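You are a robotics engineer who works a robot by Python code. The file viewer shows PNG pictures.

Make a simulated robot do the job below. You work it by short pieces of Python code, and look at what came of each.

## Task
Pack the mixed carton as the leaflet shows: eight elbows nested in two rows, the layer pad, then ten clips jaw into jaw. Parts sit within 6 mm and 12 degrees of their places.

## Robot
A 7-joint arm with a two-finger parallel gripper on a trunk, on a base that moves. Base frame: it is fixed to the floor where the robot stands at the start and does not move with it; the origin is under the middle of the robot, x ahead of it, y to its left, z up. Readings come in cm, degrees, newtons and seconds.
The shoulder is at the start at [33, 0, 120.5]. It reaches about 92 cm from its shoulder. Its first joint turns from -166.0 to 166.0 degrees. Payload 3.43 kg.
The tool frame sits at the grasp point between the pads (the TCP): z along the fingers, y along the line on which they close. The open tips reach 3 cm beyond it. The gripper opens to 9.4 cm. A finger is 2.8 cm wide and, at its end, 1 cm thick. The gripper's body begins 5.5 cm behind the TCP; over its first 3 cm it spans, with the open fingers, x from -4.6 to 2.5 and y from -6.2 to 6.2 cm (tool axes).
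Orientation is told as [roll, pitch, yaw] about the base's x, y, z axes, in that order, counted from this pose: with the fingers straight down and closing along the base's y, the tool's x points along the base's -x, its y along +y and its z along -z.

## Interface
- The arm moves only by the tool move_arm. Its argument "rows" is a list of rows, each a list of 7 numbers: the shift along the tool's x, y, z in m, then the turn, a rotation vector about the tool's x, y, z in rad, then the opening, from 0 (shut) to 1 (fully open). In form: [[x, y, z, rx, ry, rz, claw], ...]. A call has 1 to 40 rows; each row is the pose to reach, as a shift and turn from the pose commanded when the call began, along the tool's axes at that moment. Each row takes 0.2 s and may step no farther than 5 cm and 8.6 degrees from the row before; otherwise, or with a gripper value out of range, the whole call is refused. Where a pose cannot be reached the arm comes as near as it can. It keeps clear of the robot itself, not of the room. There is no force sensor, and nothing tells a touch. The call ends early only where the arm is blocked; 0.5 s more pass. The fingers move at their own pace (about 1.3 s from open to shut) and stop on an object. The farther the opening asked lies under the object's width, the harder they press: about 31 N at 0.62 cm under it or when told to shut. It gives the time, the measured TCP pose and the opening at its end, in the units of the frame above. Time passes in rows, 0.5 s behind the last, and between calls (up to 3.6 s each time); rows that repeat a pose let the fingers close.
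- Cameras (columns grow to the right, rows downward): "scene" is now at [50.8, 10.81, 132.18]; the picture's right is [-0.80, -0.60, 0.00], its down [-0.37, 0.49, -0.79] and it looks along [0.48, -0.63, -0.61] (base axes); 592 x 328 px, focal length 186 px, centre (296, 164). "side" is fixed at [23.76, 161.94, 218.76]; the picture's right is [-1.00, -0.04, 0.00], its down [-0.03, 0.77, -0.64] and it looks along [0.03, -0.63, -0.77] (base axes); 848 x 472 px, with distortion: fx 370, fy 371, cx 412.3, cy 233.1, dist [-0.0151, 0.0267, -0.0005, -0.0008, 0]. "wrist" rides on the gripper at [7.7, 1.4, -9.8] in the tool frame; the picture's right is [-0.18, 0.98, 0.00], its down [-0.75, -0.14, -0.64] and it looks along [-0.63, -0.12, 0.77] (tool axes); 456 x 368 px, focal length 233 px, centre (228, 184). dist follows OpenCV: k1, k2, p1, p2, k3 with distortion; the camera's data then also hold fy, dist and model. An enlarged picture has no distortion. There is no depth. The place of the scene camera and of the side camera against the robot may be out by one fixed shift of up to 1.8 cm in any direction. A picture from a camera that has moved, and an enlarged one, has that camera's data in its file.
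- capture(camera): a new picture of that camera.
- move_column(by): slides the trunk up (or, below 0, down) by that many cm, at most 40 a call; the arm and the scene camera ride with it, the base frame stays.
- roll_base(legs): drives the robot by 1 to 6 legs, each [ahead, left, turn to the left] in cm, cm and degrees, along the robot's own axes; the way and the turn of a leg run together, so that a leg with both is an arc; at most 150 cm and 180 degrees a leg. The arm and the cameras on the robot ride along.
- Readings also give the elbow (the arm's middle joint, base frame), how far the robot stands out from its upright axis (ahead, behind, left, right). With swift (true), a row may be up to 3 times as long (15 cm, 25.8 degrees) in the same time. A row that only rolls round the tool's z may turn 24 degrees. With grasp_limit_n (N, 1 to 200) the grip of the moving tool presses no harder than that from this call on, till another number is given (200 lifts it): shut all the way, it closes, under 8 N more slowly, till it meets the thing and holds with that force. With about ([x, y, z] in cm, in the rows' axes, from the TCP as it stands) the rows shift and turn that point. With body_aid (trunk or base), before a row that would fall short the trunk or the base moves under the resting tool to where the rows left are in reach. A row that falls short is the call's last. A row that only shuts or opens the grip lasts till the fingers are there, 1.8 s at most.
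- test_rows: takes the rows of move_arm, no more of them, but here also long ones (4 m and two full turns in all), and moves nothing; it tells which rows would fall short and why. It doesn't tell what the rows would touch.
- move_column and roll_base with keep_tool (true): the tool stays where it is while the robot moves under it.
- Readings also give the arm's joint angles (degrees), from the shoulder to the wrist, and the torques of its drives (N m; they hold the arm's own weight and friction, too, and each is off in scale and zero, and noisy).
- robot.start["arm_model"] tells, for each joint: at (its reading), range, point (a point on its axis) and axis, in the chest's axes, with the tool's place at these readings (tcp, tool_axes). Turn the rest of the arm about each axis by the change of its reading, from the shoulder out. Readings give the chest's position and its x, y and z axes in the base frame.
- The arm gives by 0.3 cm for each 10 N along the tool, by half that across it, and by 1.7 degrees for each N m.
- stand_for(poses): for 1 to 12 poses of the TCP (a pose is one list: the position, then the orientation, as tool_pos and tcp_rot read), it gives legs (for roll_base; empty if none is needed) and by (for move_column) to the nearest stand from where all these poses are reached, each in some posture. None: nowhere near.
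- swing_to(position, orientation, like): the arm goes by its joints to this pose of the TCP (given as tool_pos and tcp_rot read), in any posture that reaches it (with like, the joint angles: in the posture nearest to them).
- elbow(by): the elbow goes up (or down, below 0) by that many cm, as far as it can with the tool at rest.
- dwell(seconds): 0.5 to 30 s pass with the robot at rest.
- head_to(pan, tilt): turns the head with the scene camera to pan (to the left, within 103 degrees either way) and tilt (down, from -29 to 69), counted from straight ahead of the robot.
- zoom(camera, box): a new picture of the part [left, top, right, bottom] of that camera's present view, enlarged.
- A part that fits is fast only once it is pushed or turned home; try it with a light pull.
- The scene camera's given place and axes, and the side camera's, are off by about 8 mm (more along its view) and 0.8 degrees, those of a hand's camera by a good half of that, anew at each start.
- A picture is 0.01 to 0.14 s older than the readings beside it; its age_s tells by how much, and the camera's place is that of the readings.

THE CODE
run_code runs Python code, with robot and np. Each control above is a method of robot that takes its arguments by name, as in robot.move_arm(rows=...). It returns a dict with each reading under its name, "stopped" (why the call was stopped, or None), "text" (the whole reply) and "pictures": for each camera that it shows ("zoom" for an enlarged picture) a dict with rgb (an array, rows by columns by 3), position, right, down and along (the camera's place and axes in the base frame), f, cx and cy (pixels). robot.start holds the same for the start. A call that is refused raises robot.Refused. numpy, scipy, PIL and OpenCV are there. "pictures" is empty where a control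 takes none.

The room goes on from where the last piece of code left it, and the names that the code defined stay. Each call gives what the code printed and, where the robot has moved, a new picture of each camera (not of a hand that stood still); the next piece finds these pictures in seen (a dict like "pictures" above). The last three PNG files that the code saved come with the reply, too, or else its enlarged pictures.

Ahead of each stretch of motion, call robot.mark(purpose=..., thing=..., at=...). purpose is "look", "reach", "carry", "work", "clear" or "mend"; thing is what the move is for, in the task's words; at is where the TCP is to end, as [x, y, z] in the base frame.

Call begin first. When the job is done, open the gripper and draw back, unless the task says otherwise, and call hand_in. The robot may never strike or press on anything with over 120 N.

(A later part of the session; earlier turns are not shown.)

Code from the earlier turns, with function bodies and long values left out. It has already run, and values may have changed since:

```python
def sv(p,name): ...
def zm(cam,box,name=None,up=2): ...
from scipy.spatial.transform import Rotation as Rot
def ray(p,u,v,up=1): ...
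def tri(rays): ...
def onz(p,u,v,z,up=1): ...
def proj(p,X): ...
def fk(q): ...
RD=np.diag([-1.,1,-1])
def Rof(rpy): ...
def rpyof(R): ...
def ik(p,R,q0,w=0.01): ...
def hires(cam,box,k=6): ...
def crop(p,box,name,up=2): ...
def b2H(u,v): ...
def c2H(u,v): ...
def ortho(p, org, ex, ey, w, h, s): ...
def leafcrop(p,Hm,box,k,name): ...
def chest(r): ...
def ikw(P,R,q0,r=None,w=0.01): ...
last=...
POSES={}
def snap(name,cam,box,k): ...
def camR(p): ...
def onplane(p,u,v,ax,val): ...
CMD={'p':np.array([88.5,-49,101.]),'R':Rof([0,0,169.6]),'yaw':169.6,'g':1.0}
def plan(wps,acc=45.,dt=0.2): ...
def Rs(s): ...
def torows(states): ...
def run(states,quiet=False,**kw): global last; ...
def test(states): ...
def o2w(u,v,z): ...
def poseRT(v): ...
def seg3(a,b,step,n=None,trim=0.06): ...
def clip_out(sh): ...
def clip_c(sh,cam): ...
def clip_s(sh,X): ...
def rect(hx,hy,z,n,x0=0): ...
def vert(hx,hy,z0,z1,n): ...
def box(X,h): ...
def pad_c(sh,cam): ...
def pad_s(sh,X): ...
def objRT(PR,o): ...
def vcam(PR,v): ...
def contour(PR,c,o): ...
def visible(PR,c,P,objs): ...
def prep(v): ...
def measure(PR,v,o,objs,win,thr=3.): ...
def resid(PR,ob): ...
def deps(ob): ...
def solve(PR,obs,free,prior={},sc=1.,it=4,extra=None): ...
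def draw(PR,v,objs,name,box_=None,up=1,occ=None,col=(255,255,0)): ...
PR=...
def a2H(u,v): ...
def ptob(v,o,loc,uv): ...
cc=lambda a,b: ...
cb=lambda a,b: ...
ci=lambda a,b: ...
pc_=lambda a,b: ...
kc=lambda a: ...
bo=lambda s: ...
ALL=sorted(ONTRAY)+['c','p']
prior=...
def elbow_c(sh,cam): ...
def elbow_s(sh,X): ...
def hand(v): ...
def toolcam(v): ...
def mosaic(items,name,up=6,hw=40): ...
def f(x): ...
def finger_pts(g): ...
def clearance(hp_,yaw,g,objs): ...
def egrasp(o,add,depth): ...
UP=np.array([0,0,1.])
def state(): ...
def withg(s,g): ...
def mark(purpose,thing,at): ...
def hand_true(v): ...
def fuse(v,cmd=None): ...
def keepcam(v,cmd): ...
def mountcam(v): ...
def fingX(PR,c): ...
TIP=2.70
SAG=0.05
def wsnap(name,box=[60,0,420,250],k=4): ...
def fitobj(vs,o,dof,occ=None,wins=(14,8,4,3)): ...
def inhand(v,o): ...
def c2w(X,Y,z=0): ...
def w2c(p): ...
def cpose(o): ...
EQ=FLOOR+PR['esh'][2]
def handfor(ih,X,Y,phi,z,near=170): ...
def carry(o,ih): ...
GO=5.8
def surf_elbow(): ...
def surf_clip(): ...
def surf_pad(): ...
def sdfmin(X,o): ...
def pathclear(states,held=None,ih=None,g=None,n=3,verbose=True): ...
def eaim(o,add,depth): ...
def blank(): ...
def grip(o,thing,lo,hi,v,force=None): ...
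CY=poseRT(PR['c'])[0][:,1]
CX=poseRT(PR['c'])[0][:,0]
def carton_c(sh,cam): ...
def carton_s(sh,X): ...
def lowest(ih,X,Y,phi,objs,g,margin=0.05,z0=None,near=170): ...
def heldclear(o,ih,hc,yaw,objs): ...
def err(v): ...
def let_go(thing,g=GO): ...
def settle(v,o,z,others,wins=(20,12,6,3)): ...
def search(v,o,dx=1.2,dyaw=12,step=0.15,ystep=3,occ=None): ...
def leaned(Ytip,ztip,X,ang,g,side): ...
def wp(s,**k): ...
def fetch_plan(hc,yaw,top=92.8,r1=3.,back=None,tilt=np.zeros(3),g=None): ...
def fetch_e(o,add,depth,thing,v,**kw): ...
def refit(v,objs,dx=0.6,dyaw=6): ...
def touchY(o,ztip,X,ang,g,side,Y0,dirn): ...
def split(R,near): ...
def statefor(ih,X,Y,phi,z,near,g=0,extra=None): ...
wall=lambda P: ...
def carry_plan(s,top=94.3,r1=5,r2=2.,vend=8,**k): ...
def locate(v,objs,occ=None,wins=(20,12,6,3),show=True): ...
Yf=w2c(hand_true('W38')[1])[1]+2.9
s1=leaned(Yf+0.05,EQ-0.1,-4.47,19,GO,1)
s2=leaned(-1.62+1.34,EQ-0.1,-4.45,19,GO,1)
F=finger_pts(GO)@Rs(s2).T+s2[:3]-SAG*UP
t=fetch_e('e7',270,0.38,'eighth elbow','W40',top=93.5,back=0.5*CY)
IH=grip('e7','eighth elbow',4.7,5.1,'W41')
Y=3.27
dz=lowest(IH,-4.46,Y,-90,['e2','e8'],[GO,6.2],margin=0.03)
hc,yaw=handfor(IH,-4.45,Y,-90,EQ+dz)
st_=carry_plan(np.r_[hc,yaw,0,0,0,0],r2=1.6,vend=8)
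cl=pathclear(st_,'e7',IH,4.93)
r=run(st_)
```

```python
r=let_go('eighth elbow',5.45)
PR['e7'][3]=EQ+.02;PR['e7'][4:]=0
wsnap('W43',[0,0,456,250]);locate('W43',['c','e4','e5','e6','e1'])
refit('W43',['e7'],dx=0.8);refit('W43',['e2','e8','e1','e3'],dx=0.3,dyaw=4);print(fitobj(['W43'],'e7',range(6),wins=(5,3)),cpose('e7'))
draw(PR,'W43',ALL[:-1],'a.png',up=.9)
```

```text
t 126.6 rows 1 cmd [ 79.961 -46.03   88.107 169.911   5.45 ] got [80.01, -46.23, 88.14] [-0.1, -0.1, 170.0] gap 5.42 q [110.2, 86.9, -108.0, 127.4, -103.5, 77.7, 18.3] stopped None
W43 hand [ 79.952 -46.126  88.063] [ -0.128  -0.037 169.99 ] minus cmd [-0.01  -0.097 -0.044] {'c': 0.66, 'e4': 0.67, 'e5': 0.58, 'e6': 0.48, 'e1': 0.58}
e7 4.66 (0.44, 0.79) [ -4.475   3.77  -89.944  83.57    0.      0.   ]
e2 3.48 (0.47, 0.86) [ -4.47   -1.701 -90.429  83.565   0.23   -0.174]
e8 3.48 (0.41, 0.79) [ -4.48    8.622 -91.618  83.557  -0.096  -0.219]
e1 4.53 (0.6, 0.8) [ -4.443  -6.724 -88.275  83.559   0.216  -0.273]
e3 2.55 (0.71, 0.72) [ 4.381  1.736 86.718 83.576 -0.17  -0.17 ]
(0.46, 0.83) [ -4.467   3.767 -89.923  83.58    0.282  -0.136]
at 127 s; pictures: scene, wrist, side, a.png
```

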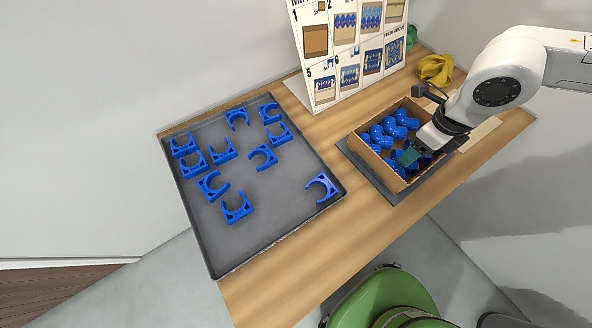

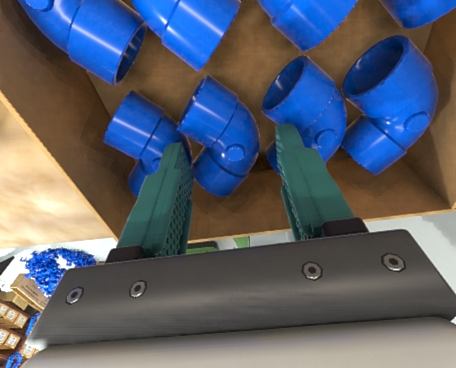

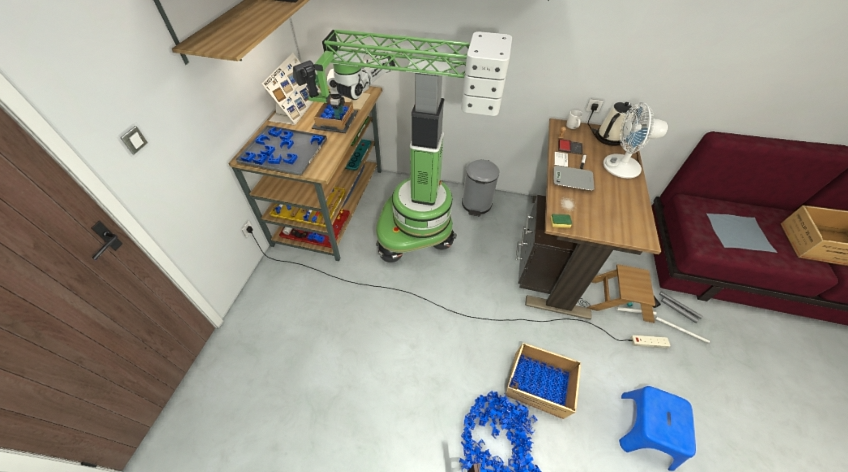

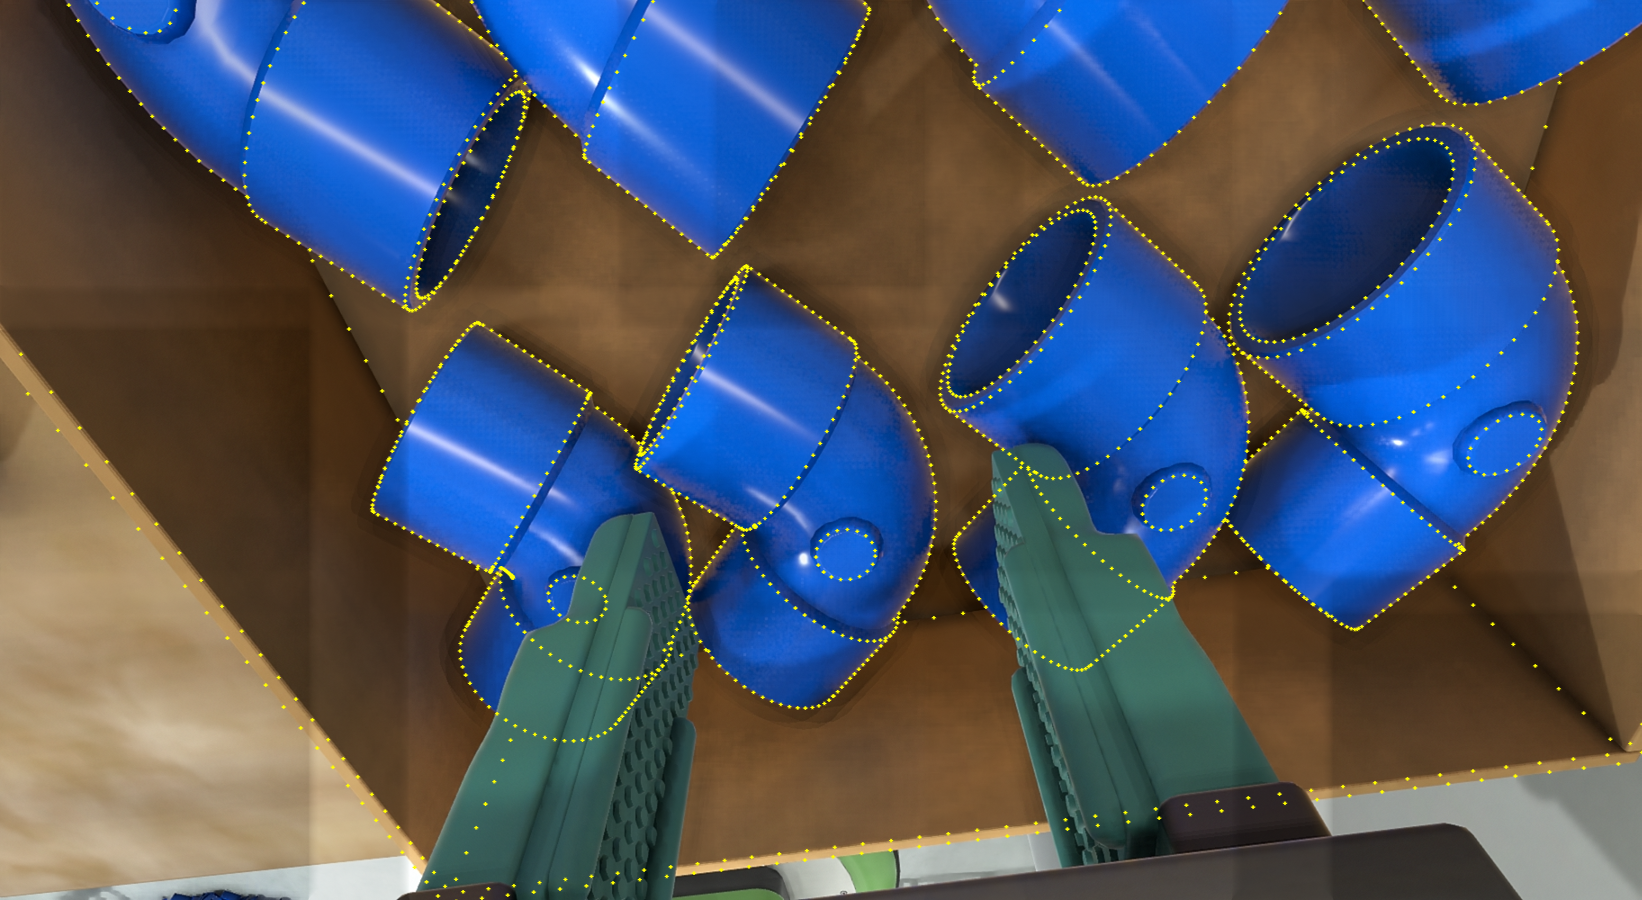

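```python
def stepg(states,g,zmin):
    out=[];on=False
    for s in states:
        on=on or s[2]>zmin;out.append(withg(s,g) if on else s)
    return out
R,t=objRT(PR,'p');yaw=PR['p'][2]+90
hp_=t+UP*(PR['psh'][4]-1.6+TIP+SAG);hov=hp_+3.5*UP
p0=CMD['p'].copy()
st_=stepg(plan([dict(p=np.r_[p0[:2],93.],v=16,r=2.5),dict(p=np.r_[hov[:2],93.],yaw=yaw,v=24,r=4),dict(p=hov,v=10)]),2.4,91.)
test(st_);cl=pathclear(st_);print(hp_)
mark('reach','layer pad',hp_)
r=run(st_);print(r['joint torques'],r['stands out'])
wsnap('W44',[0,0,456,250]);locate('W44',['p','c'])
draw(PR,'W44',['p','c'],'a.png',up=.9)
H8=snap('H8','scene',[335,80,510,205],6);PR['nH8']=np.zeros(6);prior['nH8']=prior['nH1']
EL=['e%d'%i for i in range(1,9)]
draw(PR,'H8',['c','p']+EL,'b.png',up=1.7)
```

```text
18 every row is in reach
clear {'f:e2': (0.37, 0), 'f:e8': (0.48, 0), 'f:e7': (0.68, 0), 'f:p': (1.9, 17), 'f:c': (2.2, 5), 'f:e1': (2.94, 0)}
[ 75.312 -73.706  84.068]
t 130.5 rows 18 cmd [ 75.312 -73.706  87.568  77.305   2.4  ] got [75.31, -73.7, 87.48] [0.1, -0.3, 77.3] gap 2.41 q [108.4, 84.9, -101.8, 75.5, -91.8, 77.6, 59.8] stopped None
[0.81, 23.09, 9.99, 0.64, 0.58, -0.31, 0.14] [58.4, 45.0, 33.6, 61.5]
W44 hand [ 75.325 -73.769  87.52 ] [ 0.098 -0.249 77.202] minus cmd [ 0.013 -0.063 -0.048] {'p': 0.3}
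at 131 s; pictures: scene, wrist, side, a.png, b.png
```

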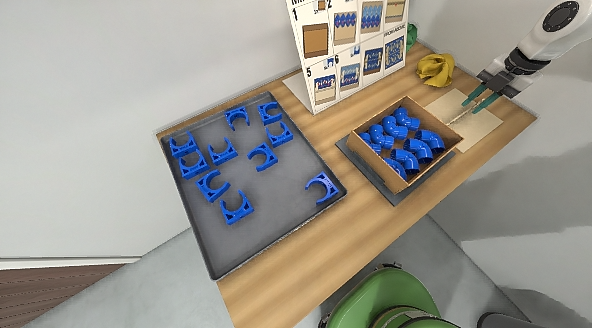

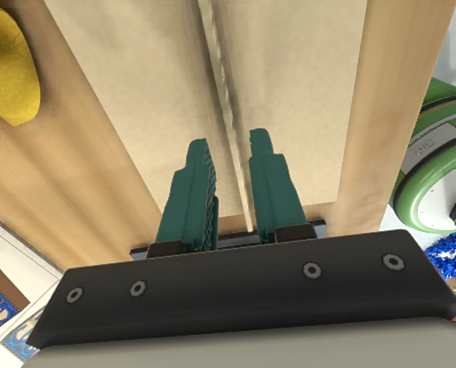

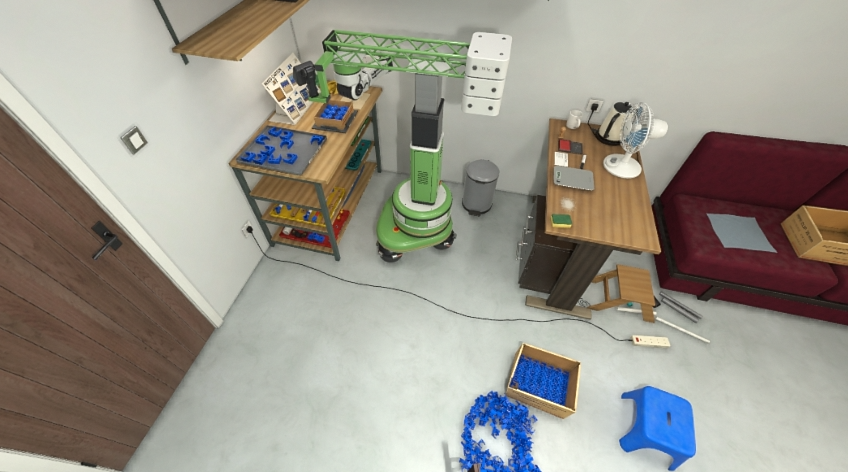

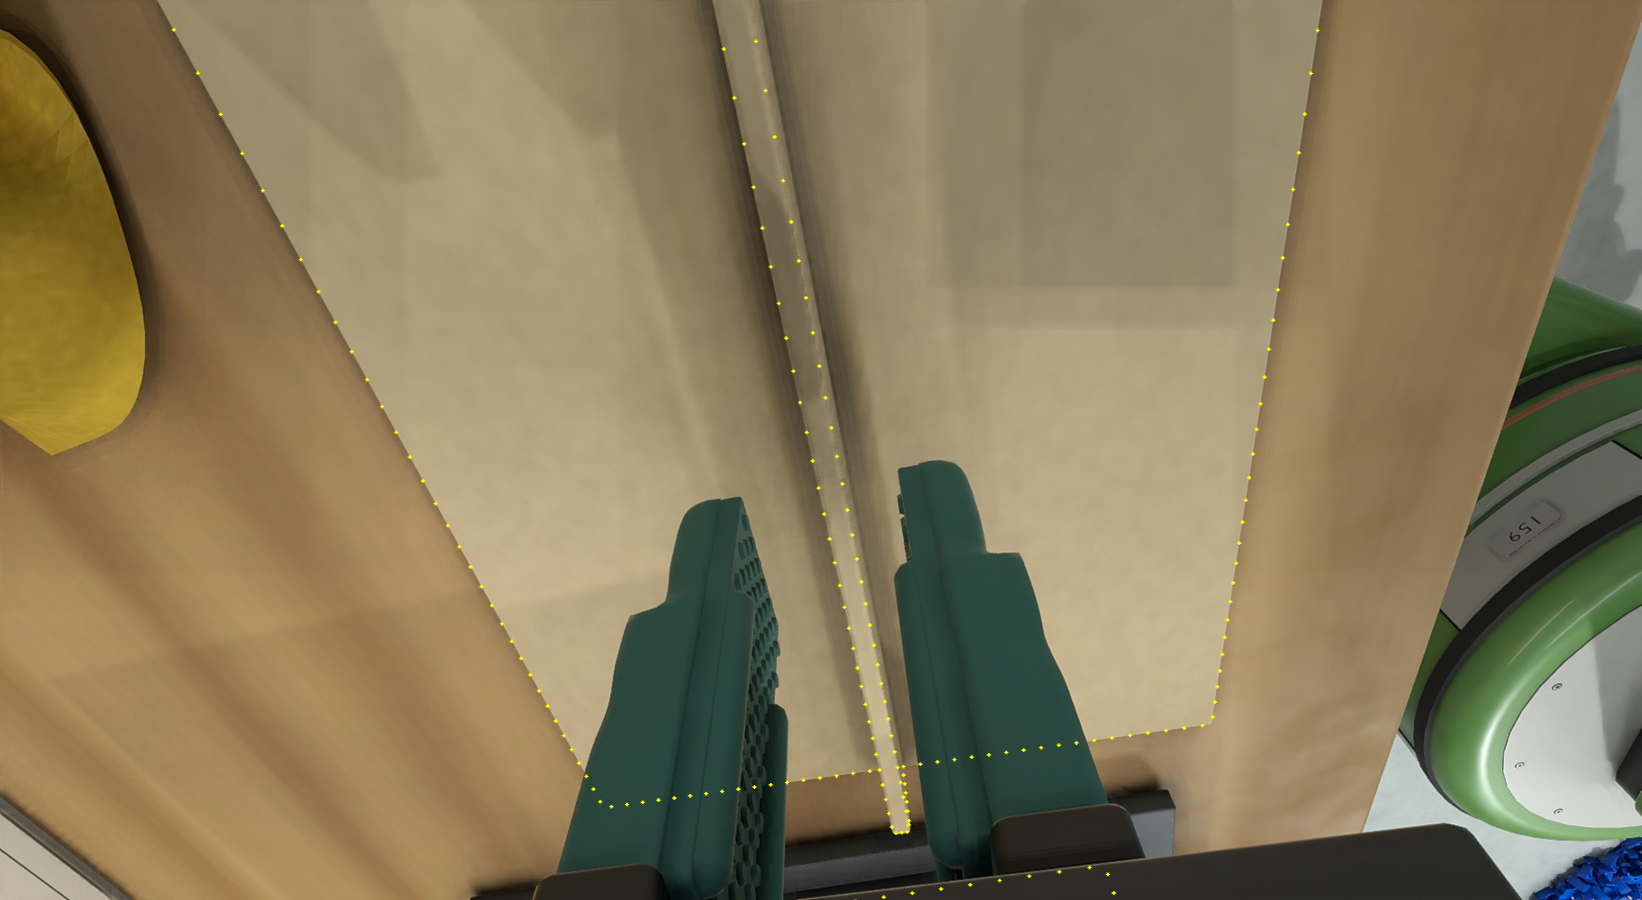

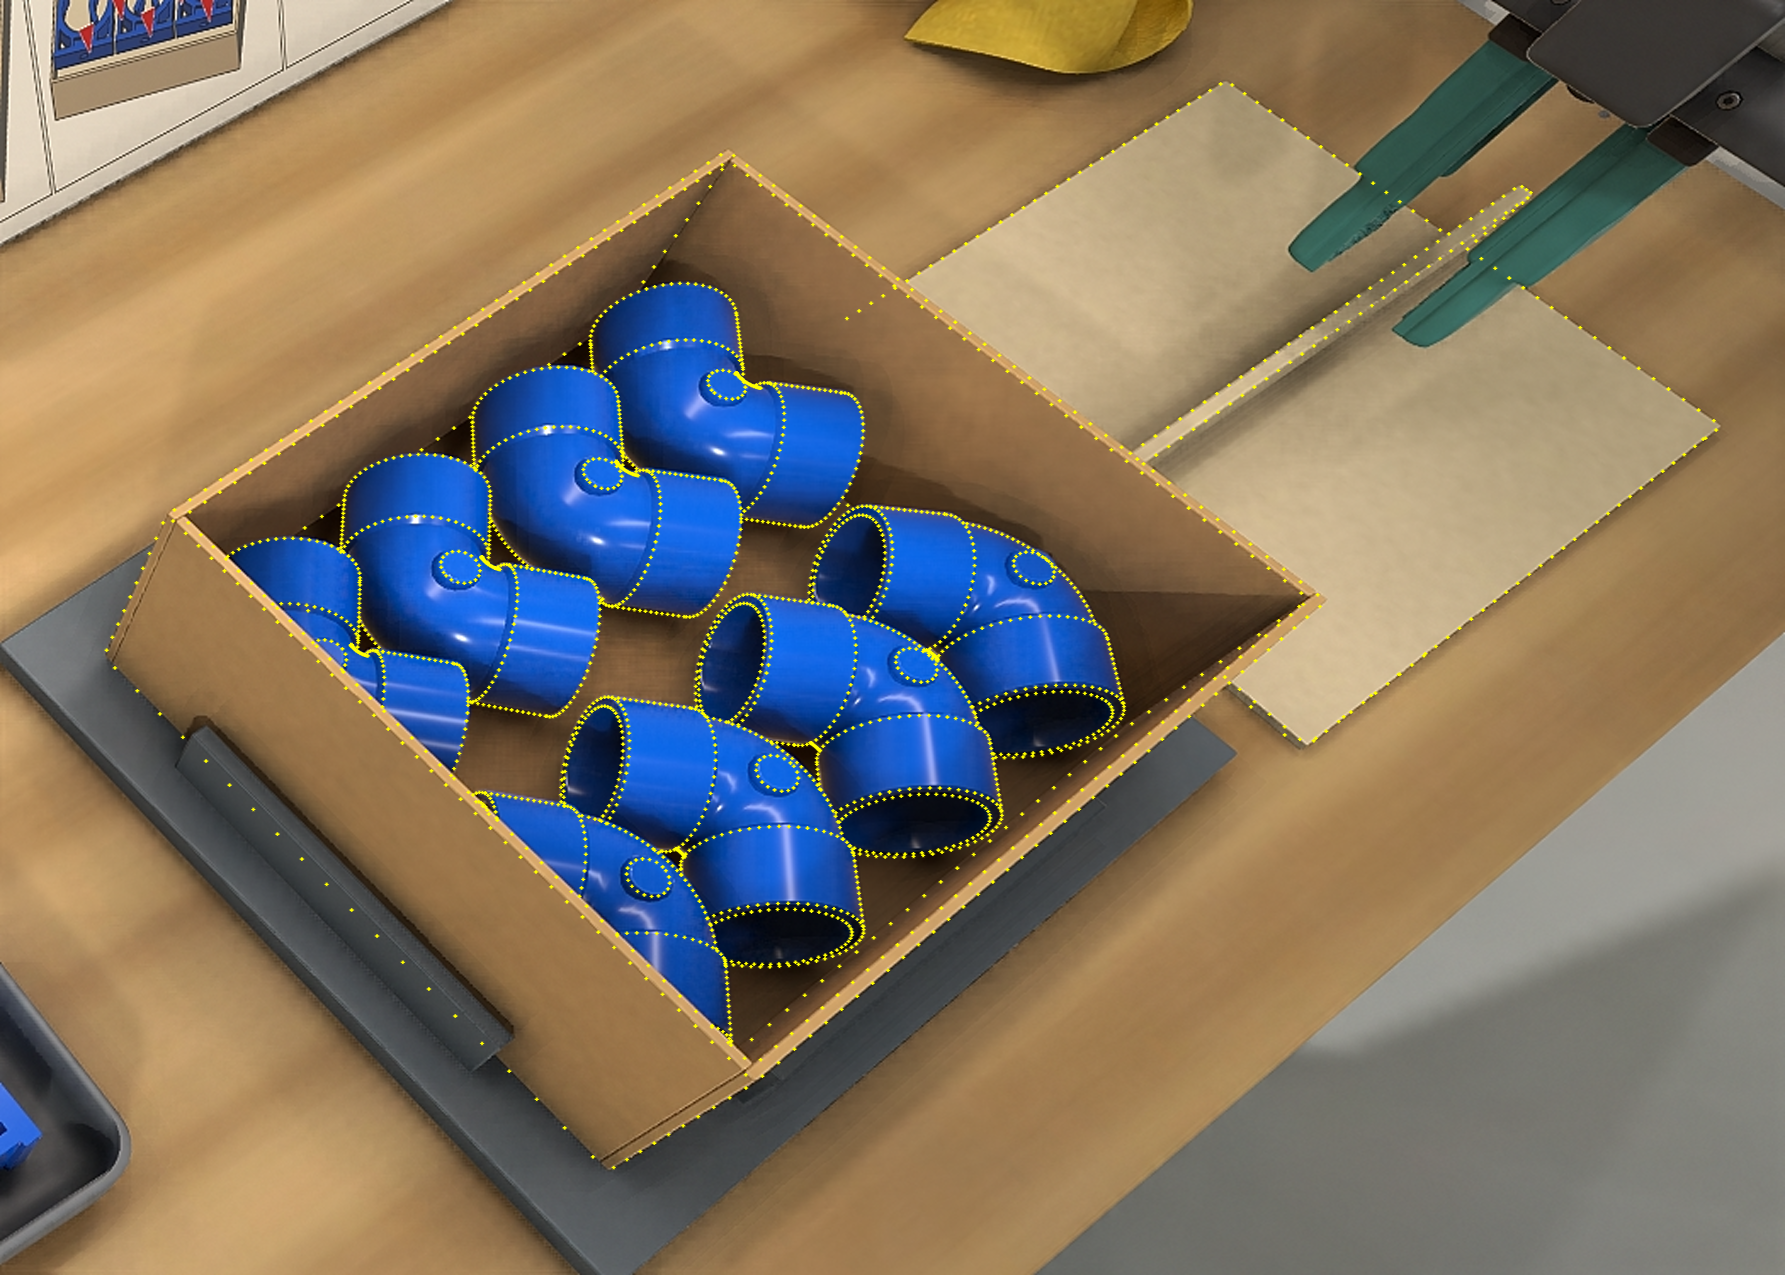

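```python
hc=hp_.copy();hc[:2]-=err('W44')[:2]
mark('reach','layer pad',hc)
r=run(plan([dict(p=hc,v=8)]));print(r['joint torques'])
assert abs(r['tool_pos'][2]-hc[2])<0.3
r=run([withg(state(),0)],grasp_limit_n=25)
assert 0.1<r['finger_gap']<0.7
p_old=PR['p'].copy()
wsnap('W45',[0,0,456,250]);locate('W45',['p','c']);IH=inhand('W45','p');print(IH[1],Rot.from_matrix(RD@IH[0]).as_euler('ZYX',degrees=True))
hc,yaw=handfor(IH,0,0,0,PR['c'][3]+0.2+0.7,near=80)
p0=CMD['p'].copy()
st_=plan([dict(p=np.r_[p0[:2],hc[2]+1.6],v=13,r=2.),dict(p=hc+1.6*UP,yaw=yaw,v=17,r=1.4),dict(p=hc,v=5)]);test(st_);cl=pathclear(st_,'p',IH,0.45)
assert min(v[0] for v in cl.values())>0.3
mark('carry','layer pad',hc)
r=run(st_);print(r['joint torques'])
wsnap('W46',[0,0,456,250]);carry('p',IH);locate('W46',['c'])
H9=snap('H9','scene',[335,80,475,205],6);PR['nH9']=np.zeros(6);prior['nH9']=prior['nH1']
print(fitobj(['W46'],'p',range(6),wins=(14,6,3)),cpose('p'))
draw(PR,'W46',['p','c'],'a.png',up=.9);draw(PR,'H9',['c','p'],'b.png',up=2)
```

```text
t 131.6 rows 4 cmd [ 75.299 -73.644  84.068  77.305   2.4  ] got [75.36, -73.7, 84.08] [0.2, -0.4, 77.2] gap 2.41 q [107.6, 82.1, -103.7, 73.4, -93.6, 75.0, 59.1] stopped None
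[0.6, 22.45, 9.77, 0.56, 0.62, -0.34, 0.11]
t 133.1 rows 1 cmd [ 75.299 -73.644  84.068  77.305   0.   ] got [75.32, -73.69, 84.12] [-0.1, 0.0, 77.2] gap 0.4 q [107.9, 82.2, -103.7, 73.8, -93.8, 74.7, 59.4] stopped None
W45 hand [ 75.298 -73.721  84.073] [-0.115 -0.032 77.198] minus cmd [-0.001 -0.077  0.005] {'p': 0.27}
[-0.015 -0.003  3.53 ] [-89.893   0.115  -0.032]
15 every row is in reach
clear {'h:c': (0.68, 14), 'h:e3': (3.25, 14), 'h:e5': (3.25, 14), 'h:e4': (3.27, 14), 'h:e6': (3.29, 14), 'h:e8': (3.3, 14)}
t 136.4 rows 15 cmd [ 83.938 -48.927  92.527  79.568   0.   ] got [84.0, -49.0, 92.67] [0.2, 0.1, 79.7] gap 0.4 q [104.9, 89.6, -100.4, 121.3, -95.8, 81.6, 106.5] stopped None
[0.49, 15.94, 9.0, 0.12, 0.6, -0.34, 0.11]
W46 hand [ 83.914 -48.987  92.561] [ 0.089  0.04  79.599] minus cmd [-0.024 -0.06   0.034] {}
(0.06, 0.87) [-0.011 -0.061  0.012 89.031 -0.098  0.214]
at 136 s; pictures: scene, wrist, side, a.png, b.png
```

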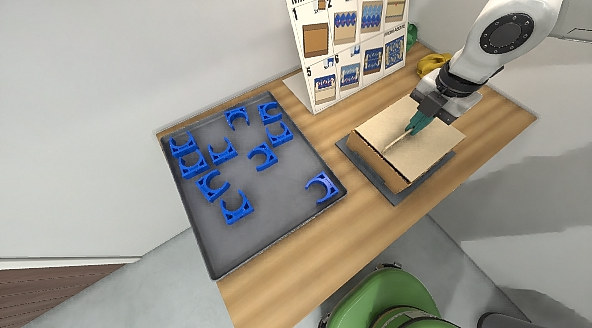

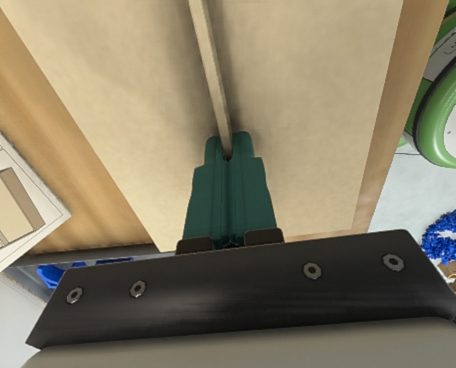

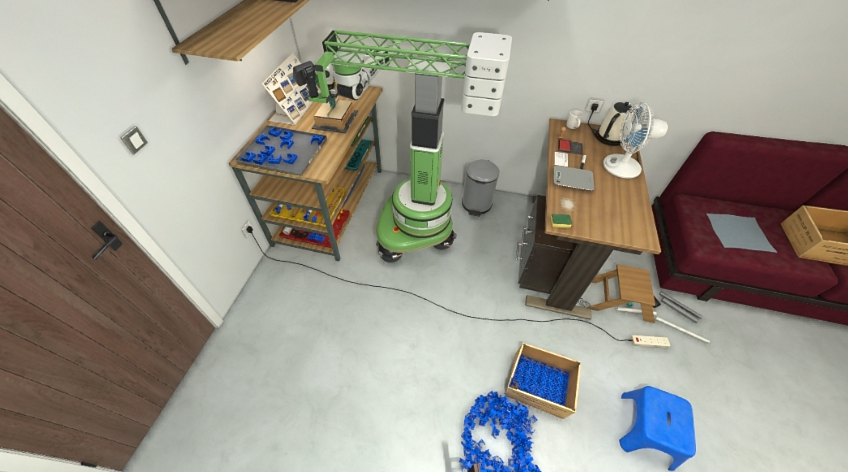

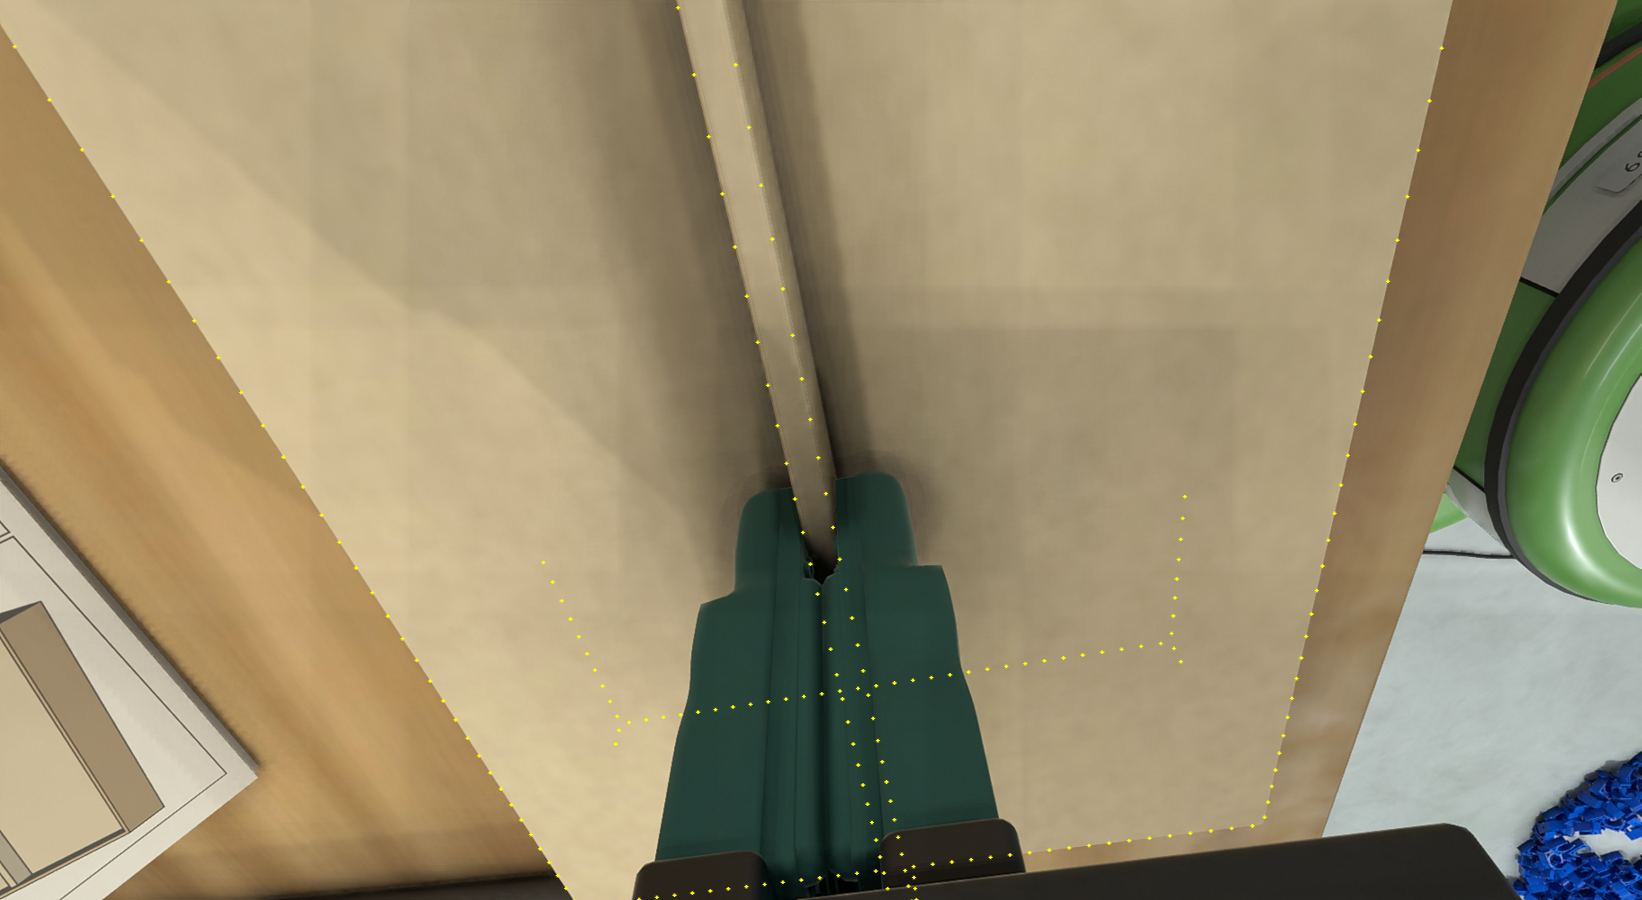

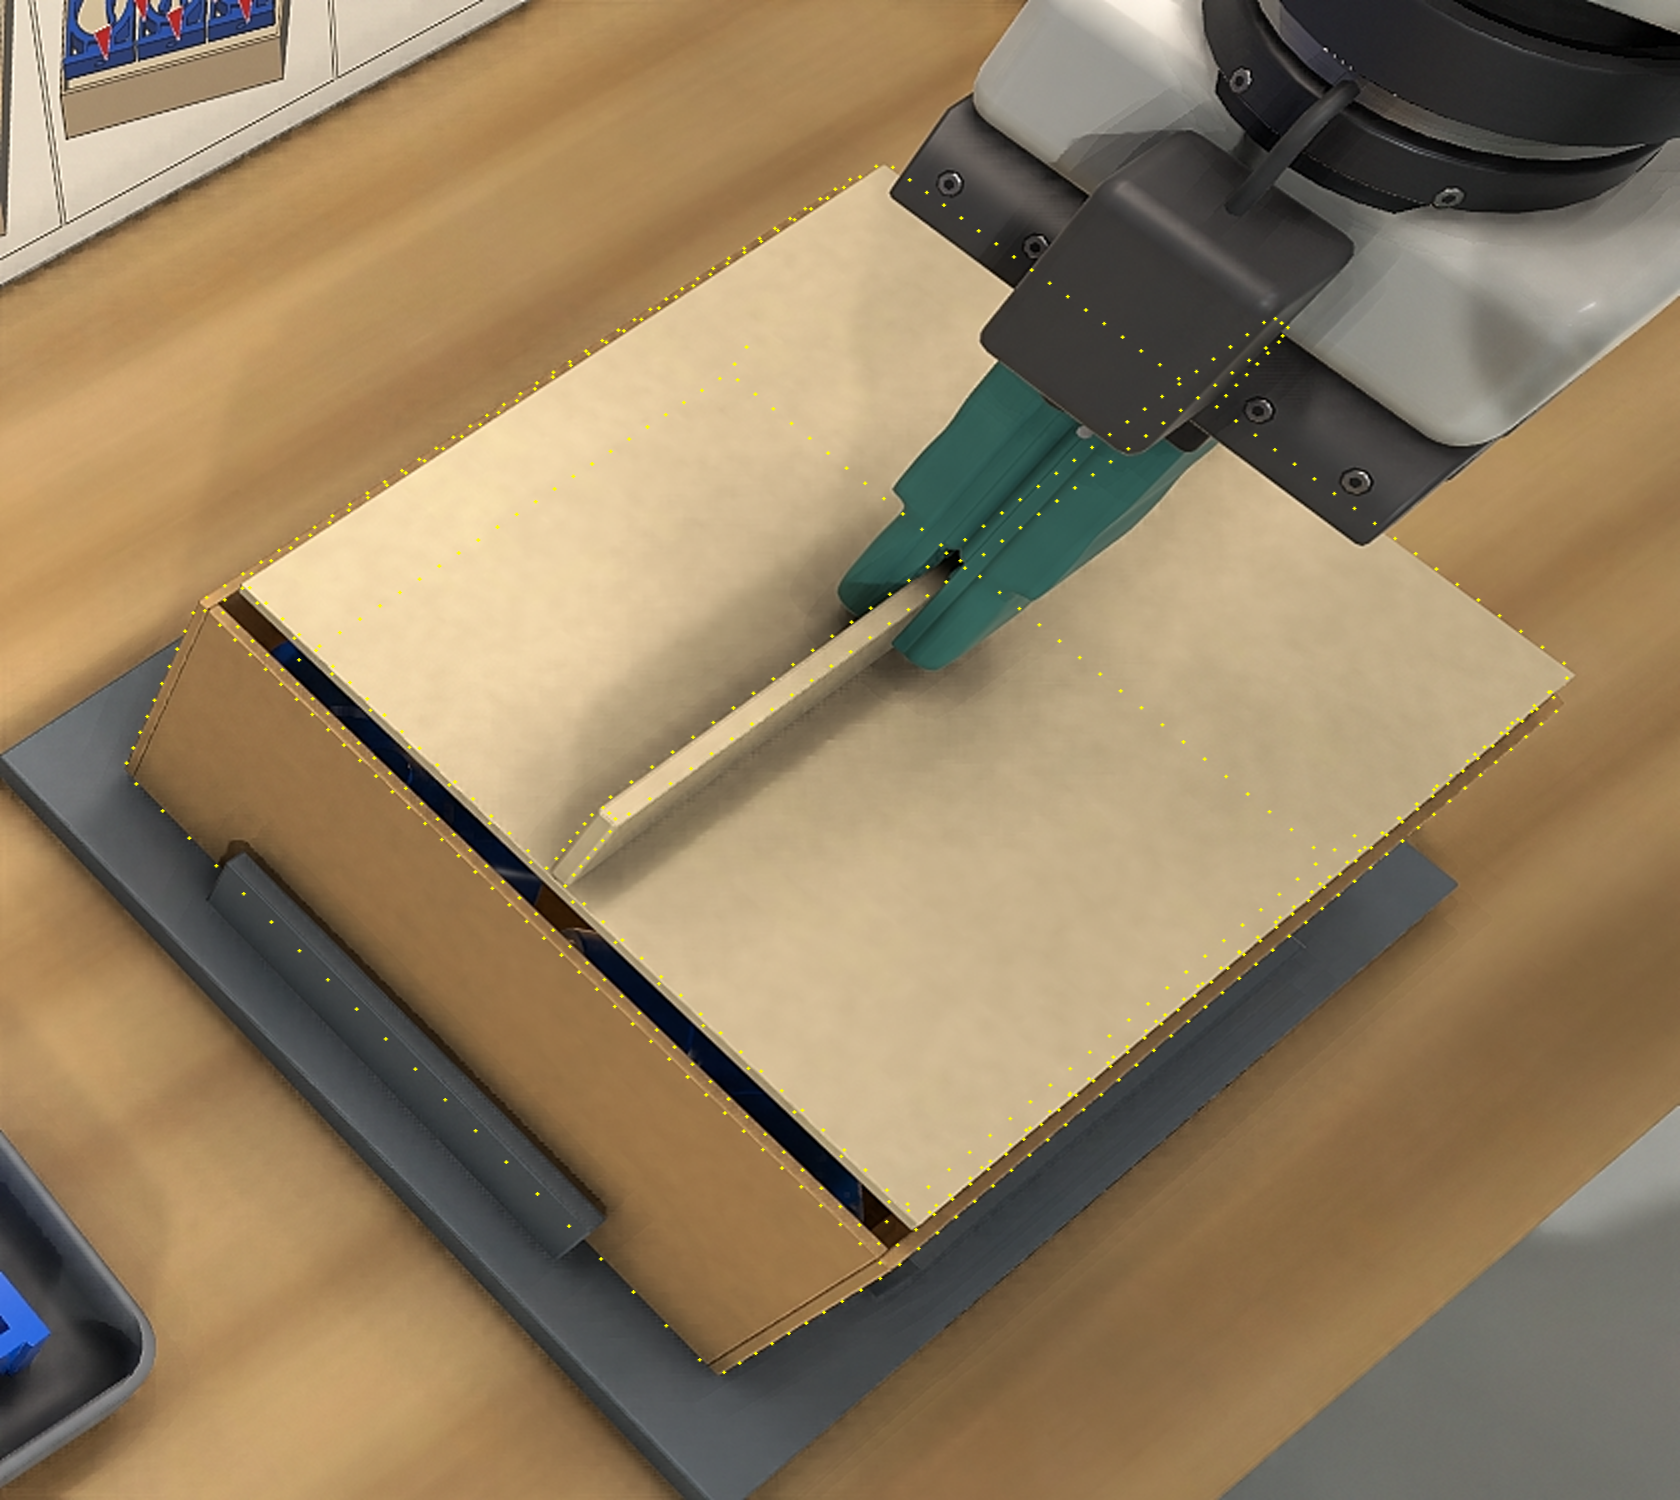

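```python
import inspect
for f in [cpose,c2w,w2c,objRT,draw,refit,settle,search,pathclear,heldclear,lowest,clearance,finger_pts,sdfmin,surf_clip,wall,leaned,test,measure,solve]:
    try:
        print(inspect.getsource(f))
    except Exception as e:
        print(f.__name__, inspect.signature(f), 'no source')
print(PR['p'],cpose('p'),PR['nH9'],prior['nH9'])
for k in ['k%d'%i for i in range(1,11)]: print(k,PR[k])
```

```text
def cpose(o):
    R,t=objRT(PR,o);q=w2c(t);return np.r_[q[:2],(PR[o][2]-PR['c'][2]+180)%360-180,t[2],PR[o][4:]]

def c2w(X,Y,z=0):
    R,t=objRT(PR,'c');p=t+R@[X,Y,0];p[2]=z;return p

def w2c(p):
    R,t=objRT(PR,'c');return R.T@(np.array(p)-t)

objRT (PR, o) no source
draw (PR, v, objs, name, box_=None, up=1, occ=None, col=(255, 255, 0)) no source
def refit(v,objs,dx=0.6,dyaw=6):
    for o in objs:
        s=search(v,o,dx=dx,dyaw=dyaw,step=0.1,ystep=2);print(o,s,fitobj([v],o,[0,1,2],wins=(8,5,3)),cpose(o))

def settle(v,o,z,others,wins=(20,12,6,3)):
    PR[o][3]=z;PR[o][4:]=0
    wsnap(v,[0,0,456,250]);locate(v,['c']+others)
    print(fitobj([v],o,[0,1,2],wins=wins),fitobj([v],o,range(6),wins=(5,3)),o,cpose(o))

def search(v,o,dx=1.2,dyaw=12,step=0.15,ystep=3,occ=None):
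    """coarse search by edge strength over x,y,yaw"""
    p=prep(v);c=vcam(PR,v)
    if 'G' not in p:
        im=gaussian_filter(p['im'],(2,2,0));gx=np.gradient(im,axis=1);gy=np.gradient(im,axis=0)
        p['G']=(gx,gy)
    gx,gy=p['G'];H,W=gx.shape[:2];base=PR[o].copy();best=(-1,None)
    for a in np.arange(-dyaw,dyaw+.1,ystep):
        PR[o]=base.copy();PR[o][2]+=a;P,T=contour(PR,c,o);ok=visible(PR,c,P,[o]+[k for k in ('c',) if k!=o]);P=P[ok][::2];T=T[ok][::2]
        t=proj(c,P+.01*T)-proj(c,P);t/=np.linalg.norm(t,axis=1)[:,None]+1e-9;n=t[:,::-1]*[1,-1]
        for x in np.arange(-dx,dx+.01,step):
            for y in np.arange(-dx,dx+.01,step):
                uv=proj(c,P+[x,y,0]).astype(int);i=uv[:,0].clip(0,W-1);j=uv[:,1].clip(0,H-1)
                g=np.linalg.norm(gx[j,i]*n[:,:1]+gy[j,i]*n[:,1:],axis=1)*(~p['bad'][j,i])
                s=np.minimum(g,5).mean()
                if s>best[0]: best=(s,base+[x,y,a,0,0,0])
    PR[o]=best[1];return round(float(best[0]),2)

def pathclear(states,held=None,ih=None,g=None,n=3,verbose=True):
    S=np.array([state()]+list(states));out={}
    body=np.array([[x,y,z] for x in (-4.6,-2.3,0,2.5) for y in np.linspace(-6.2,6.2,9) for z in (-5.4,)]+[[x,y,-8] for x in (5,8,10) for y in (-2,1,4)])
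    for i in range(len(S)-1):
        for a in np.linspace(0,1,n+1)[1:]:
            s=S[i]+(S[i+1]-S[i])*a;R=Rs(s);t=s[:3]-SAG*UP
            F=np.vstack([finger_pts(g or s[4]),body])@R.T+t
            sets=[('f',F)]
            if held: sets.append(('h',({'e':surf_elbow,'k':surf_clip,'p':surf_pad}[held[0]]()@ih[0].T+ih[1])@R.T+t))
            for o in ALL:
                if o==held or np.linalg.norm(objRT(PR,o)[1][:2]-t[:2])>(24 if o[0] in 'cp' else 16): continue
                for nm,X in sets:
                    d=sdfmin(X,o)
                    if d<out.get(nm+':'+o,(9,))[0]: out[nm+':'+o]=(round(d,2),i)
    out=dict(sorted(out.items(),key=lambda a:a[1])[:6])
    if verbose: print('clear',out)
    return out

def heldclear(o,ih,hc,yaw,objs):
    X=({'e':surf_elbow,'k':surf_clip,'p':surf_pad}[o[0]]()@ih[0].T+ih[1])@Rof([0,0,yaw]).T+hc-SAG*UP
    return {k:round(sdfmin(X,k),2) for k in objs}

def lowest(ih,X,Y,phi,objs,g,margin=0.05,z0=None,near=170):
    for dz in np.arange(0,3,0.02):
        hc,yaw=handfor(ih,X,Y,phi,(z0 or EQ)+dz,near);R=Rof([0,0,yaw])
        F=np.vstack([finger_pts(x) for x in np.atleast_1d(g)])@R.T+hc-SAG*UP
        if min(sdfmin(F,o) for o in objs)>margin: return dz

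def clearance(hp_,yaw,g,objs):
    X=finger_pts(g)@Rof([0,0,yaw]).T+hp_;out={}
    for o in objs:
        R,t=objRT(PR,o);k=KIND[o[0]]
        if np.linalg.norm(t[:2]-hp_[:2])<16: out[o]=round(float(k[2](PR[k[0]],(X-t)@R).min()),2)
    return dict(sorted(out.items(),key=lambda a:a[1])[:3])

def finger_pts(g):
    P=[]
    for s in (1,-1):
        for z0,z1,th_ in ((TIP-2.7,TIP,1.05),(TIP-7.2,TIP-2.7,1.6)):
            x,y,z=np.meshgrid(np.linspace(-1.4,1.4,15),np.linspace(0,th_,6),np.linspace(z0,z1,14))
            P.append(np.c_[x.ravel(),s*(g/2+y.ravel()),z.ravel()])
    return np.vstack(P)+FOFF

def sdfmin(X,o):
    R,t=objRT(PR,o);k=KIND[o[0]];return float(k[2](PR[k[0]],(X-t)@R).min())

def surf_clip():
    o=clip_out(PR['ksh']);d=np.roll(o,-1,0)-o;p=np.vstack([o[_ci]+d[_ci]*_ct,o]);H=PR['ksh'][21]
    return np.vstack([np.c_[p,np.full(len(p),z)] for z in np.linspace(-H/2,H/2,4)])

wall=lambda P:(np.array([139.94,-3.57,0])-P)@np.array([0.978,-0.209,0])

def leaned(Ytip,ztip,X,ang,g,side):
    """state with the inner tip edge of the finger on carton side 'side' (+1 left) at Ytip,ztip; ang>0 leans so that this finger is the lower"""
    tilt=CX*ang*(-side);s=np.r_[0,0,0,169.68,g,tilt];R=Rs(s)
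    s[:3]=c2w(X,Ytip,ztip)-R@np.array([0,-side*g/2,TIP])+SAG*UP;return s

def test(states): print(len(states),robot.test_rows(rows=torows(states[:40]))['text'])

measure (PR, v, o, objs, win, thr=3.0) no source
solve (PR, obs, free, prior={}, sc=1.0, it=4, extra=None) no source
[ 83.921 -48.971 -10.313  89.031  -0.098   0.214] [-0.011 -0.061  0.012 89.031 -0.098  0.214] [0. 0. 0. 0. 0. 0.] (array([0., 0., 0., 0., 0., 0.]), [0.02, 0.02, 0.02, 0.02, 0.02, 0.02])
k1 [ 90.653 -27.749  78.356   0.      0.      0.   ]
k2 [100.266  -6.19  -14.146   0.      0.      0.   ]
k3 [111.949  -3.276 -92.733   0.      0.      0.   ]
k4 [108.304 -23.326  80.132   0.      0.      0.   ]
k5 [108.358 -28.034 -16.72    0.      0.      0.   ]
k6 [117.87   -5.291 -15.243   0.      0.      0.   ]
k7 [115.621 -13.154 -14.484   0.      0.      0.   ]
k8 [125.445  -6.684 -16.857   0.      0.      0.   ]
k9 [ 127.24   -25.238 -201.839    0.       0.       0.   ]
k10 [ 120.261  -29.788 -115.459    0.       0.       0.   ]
at 136 s; pictures: none, as the robot has not moved
```

```python
pb=PR['p'].copy();cb=PR['c'].copy()
print(fitobj(['H9'],'p',[0,1,2],wins=(8,5,3)),cpose('p'))
ph=PR['p'].copy()
print(fitobj(['H9'],'c',[0,1,2],wins=(8,5,3)),PR['c'],cb,cpose('p'))
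PR['c']=cb;PR['p']=pb
draw(PR,'H9',['c','p'],'a.png')
print(last['text'])
```

```text
(0.31, 0.6) [-0.078  0.092  0.025 89.031 -0.098  0.214]
(0.31, 0.79) [ 83.944 -48.966 -10.311  88.047   0.      0.   ] [ 83.943 -48.913 -10.325  88.047   0.      0.   ] [-0.088  0.144  0.012 89.031 -0.098  0.214]
time_s: 136.4
tool_pos: [84.0, -49.0, 92.67]
tcp_rot: [0.2, 0.1, 79.7]
finger_gap: 0.4
joint angles: [104.9, 89.6, -100.4, 121.3, -95.8, 81.6, 106.5]
joint torques: [0.49, 15.94, 9.0, 0.12, 0.6, -0.34, 0.11]
elbow: [51.9, -54.84, 118.32]
joints allow a turn about the tool's z of: [70.0, -280.0]
trunk travel left (down, up): [-39.1, 21.9]
robot x, y, heading: [32.28, -14.14, -11.0]
stands out: [63.4, 45.0, 33.6, 43.3]
chest position: [64.88, -20.11, 119.38]
chest axes: [[0.9823, -0.1871, -0.0001], [0.1871, 0.9823, 0.0001], [0.0001, -0.0001, 1.0]]
head pan, tilt: [-34.9, 63.1]
at 136 s; pictures: a.png
```

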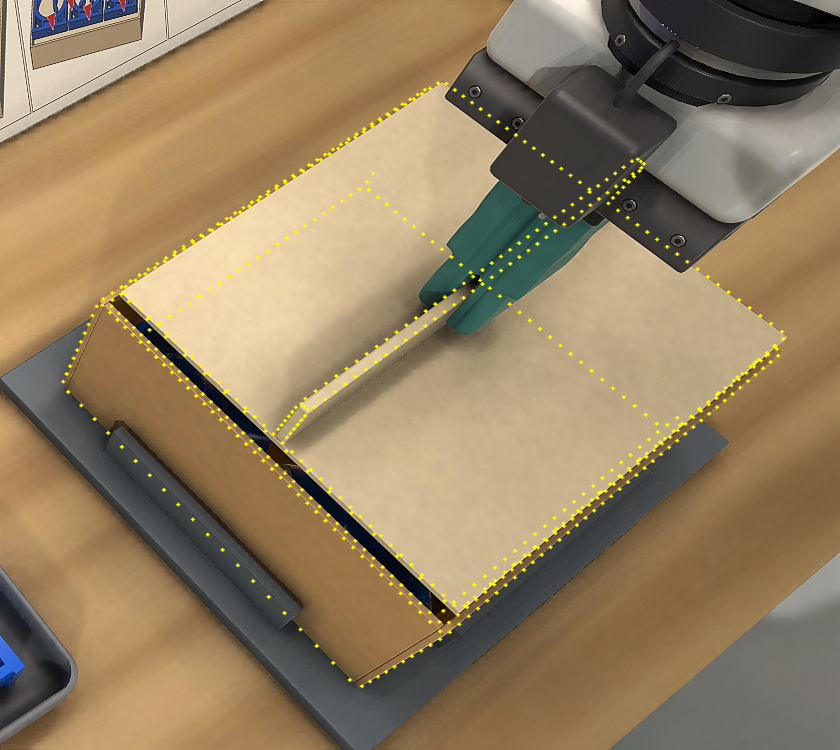

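```python
p0=CMD['p'].copy();PADZ=p0[2]-3.36
mark('carry','layer pad',np.r_[p0[:2],PADZ])
r=run(plan([dict(p=p0-1.9*UP,v=3.5)]))
print(r['joint torques'])
carry('p',IH)
box9=[int(x) for x in (POSES['H9'].get('box') or [0,0,0,0])] if 'box' in POSES['H9'] else None
print(box9,POSES['H9'].keys(),POSES['H9']['f'],POSES['H9']['cx'],POSES['H9']['cy'])
```

```text
t 137.5 rows 4 cmd [ 83.938 -48.927  90.627  79.568   0.   ] got [84.07, -49.04, 90.65] [0.2, 0.1, 79.7] gap 0.4 q [104.6, 88.1, -102.6, 120.5, -98.2, 80.4, 106.4] stopped None
[0.88, 16.35, 9.52, 0.79, 0.68, -0.27, 0.13]
None dict_keys(['position', 'right', 'down', 'along', 'f', 'cx', 'cy', 'age_s', 'cam', 'rgb', 'r', 'R0', 'im', 'bad']) 1116.0 -234.0 504.0
at 138 s; pictures: scene, wrist, side
```

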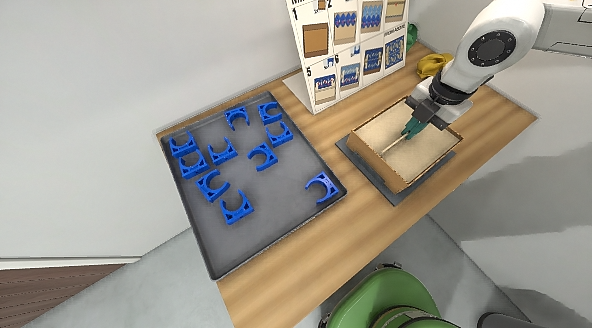

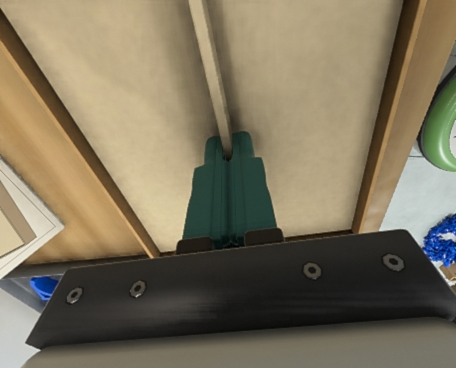

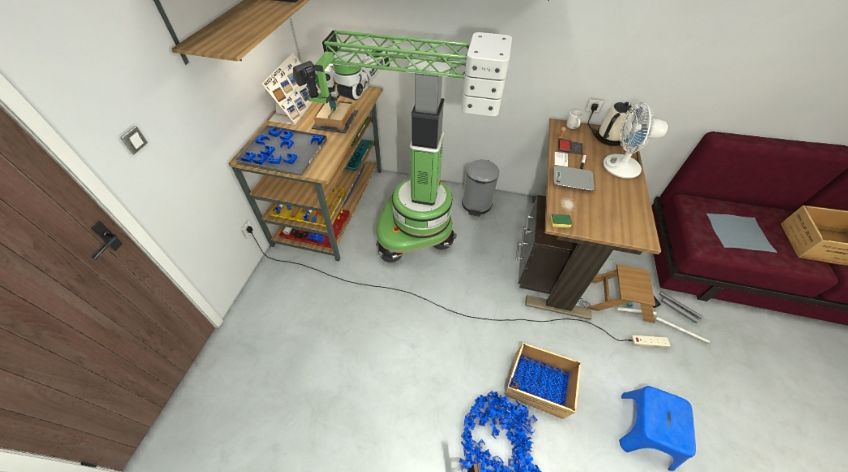

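```python
r=run(plan([dict(p=np.r_[p0[:2],PADZ],v=3.5)]))
print(r['joint torques'])
carry('p',IH)
wsnap('W47',[0,0,456,260]);locate('W47',['c'])
print(fitobj(['W47'],'p',range(6),wins=(10,6,3)),cpose('p'),inhand('W47','p')[1],IH[1])
draw(PR,'W47',['c','p'],'a.png')
```

```text
t 138.4 rows 3 cmd [ 83.938 -48.927  89.167  79.568   0.   ] got [83.99, -48.87, 89.29] [0.1, 0.0, 79.6] gap 0.4 q [104.6, 86.9, -104.0, 119.9, -99.7, 79.5, 106.2] stopped None
[0.0, 15.45, 7.94, 1.25, 0.42, -0.01, 0.2]
W47 hand [ 83.924 -48.904  89.278] [ 0.045 -0.064 79.596] minus cmd [-0.014  0.023  0.111] {'c': 0.29}
(0.08, 0.86) [-0.011  0.045  0.037 85.746  0.032  0.024] [-0.035 -0.012  3.532] [-0.015 -0.003  3.53 ]
at 138 s; pictures: scene, wrist, side, a.png
```

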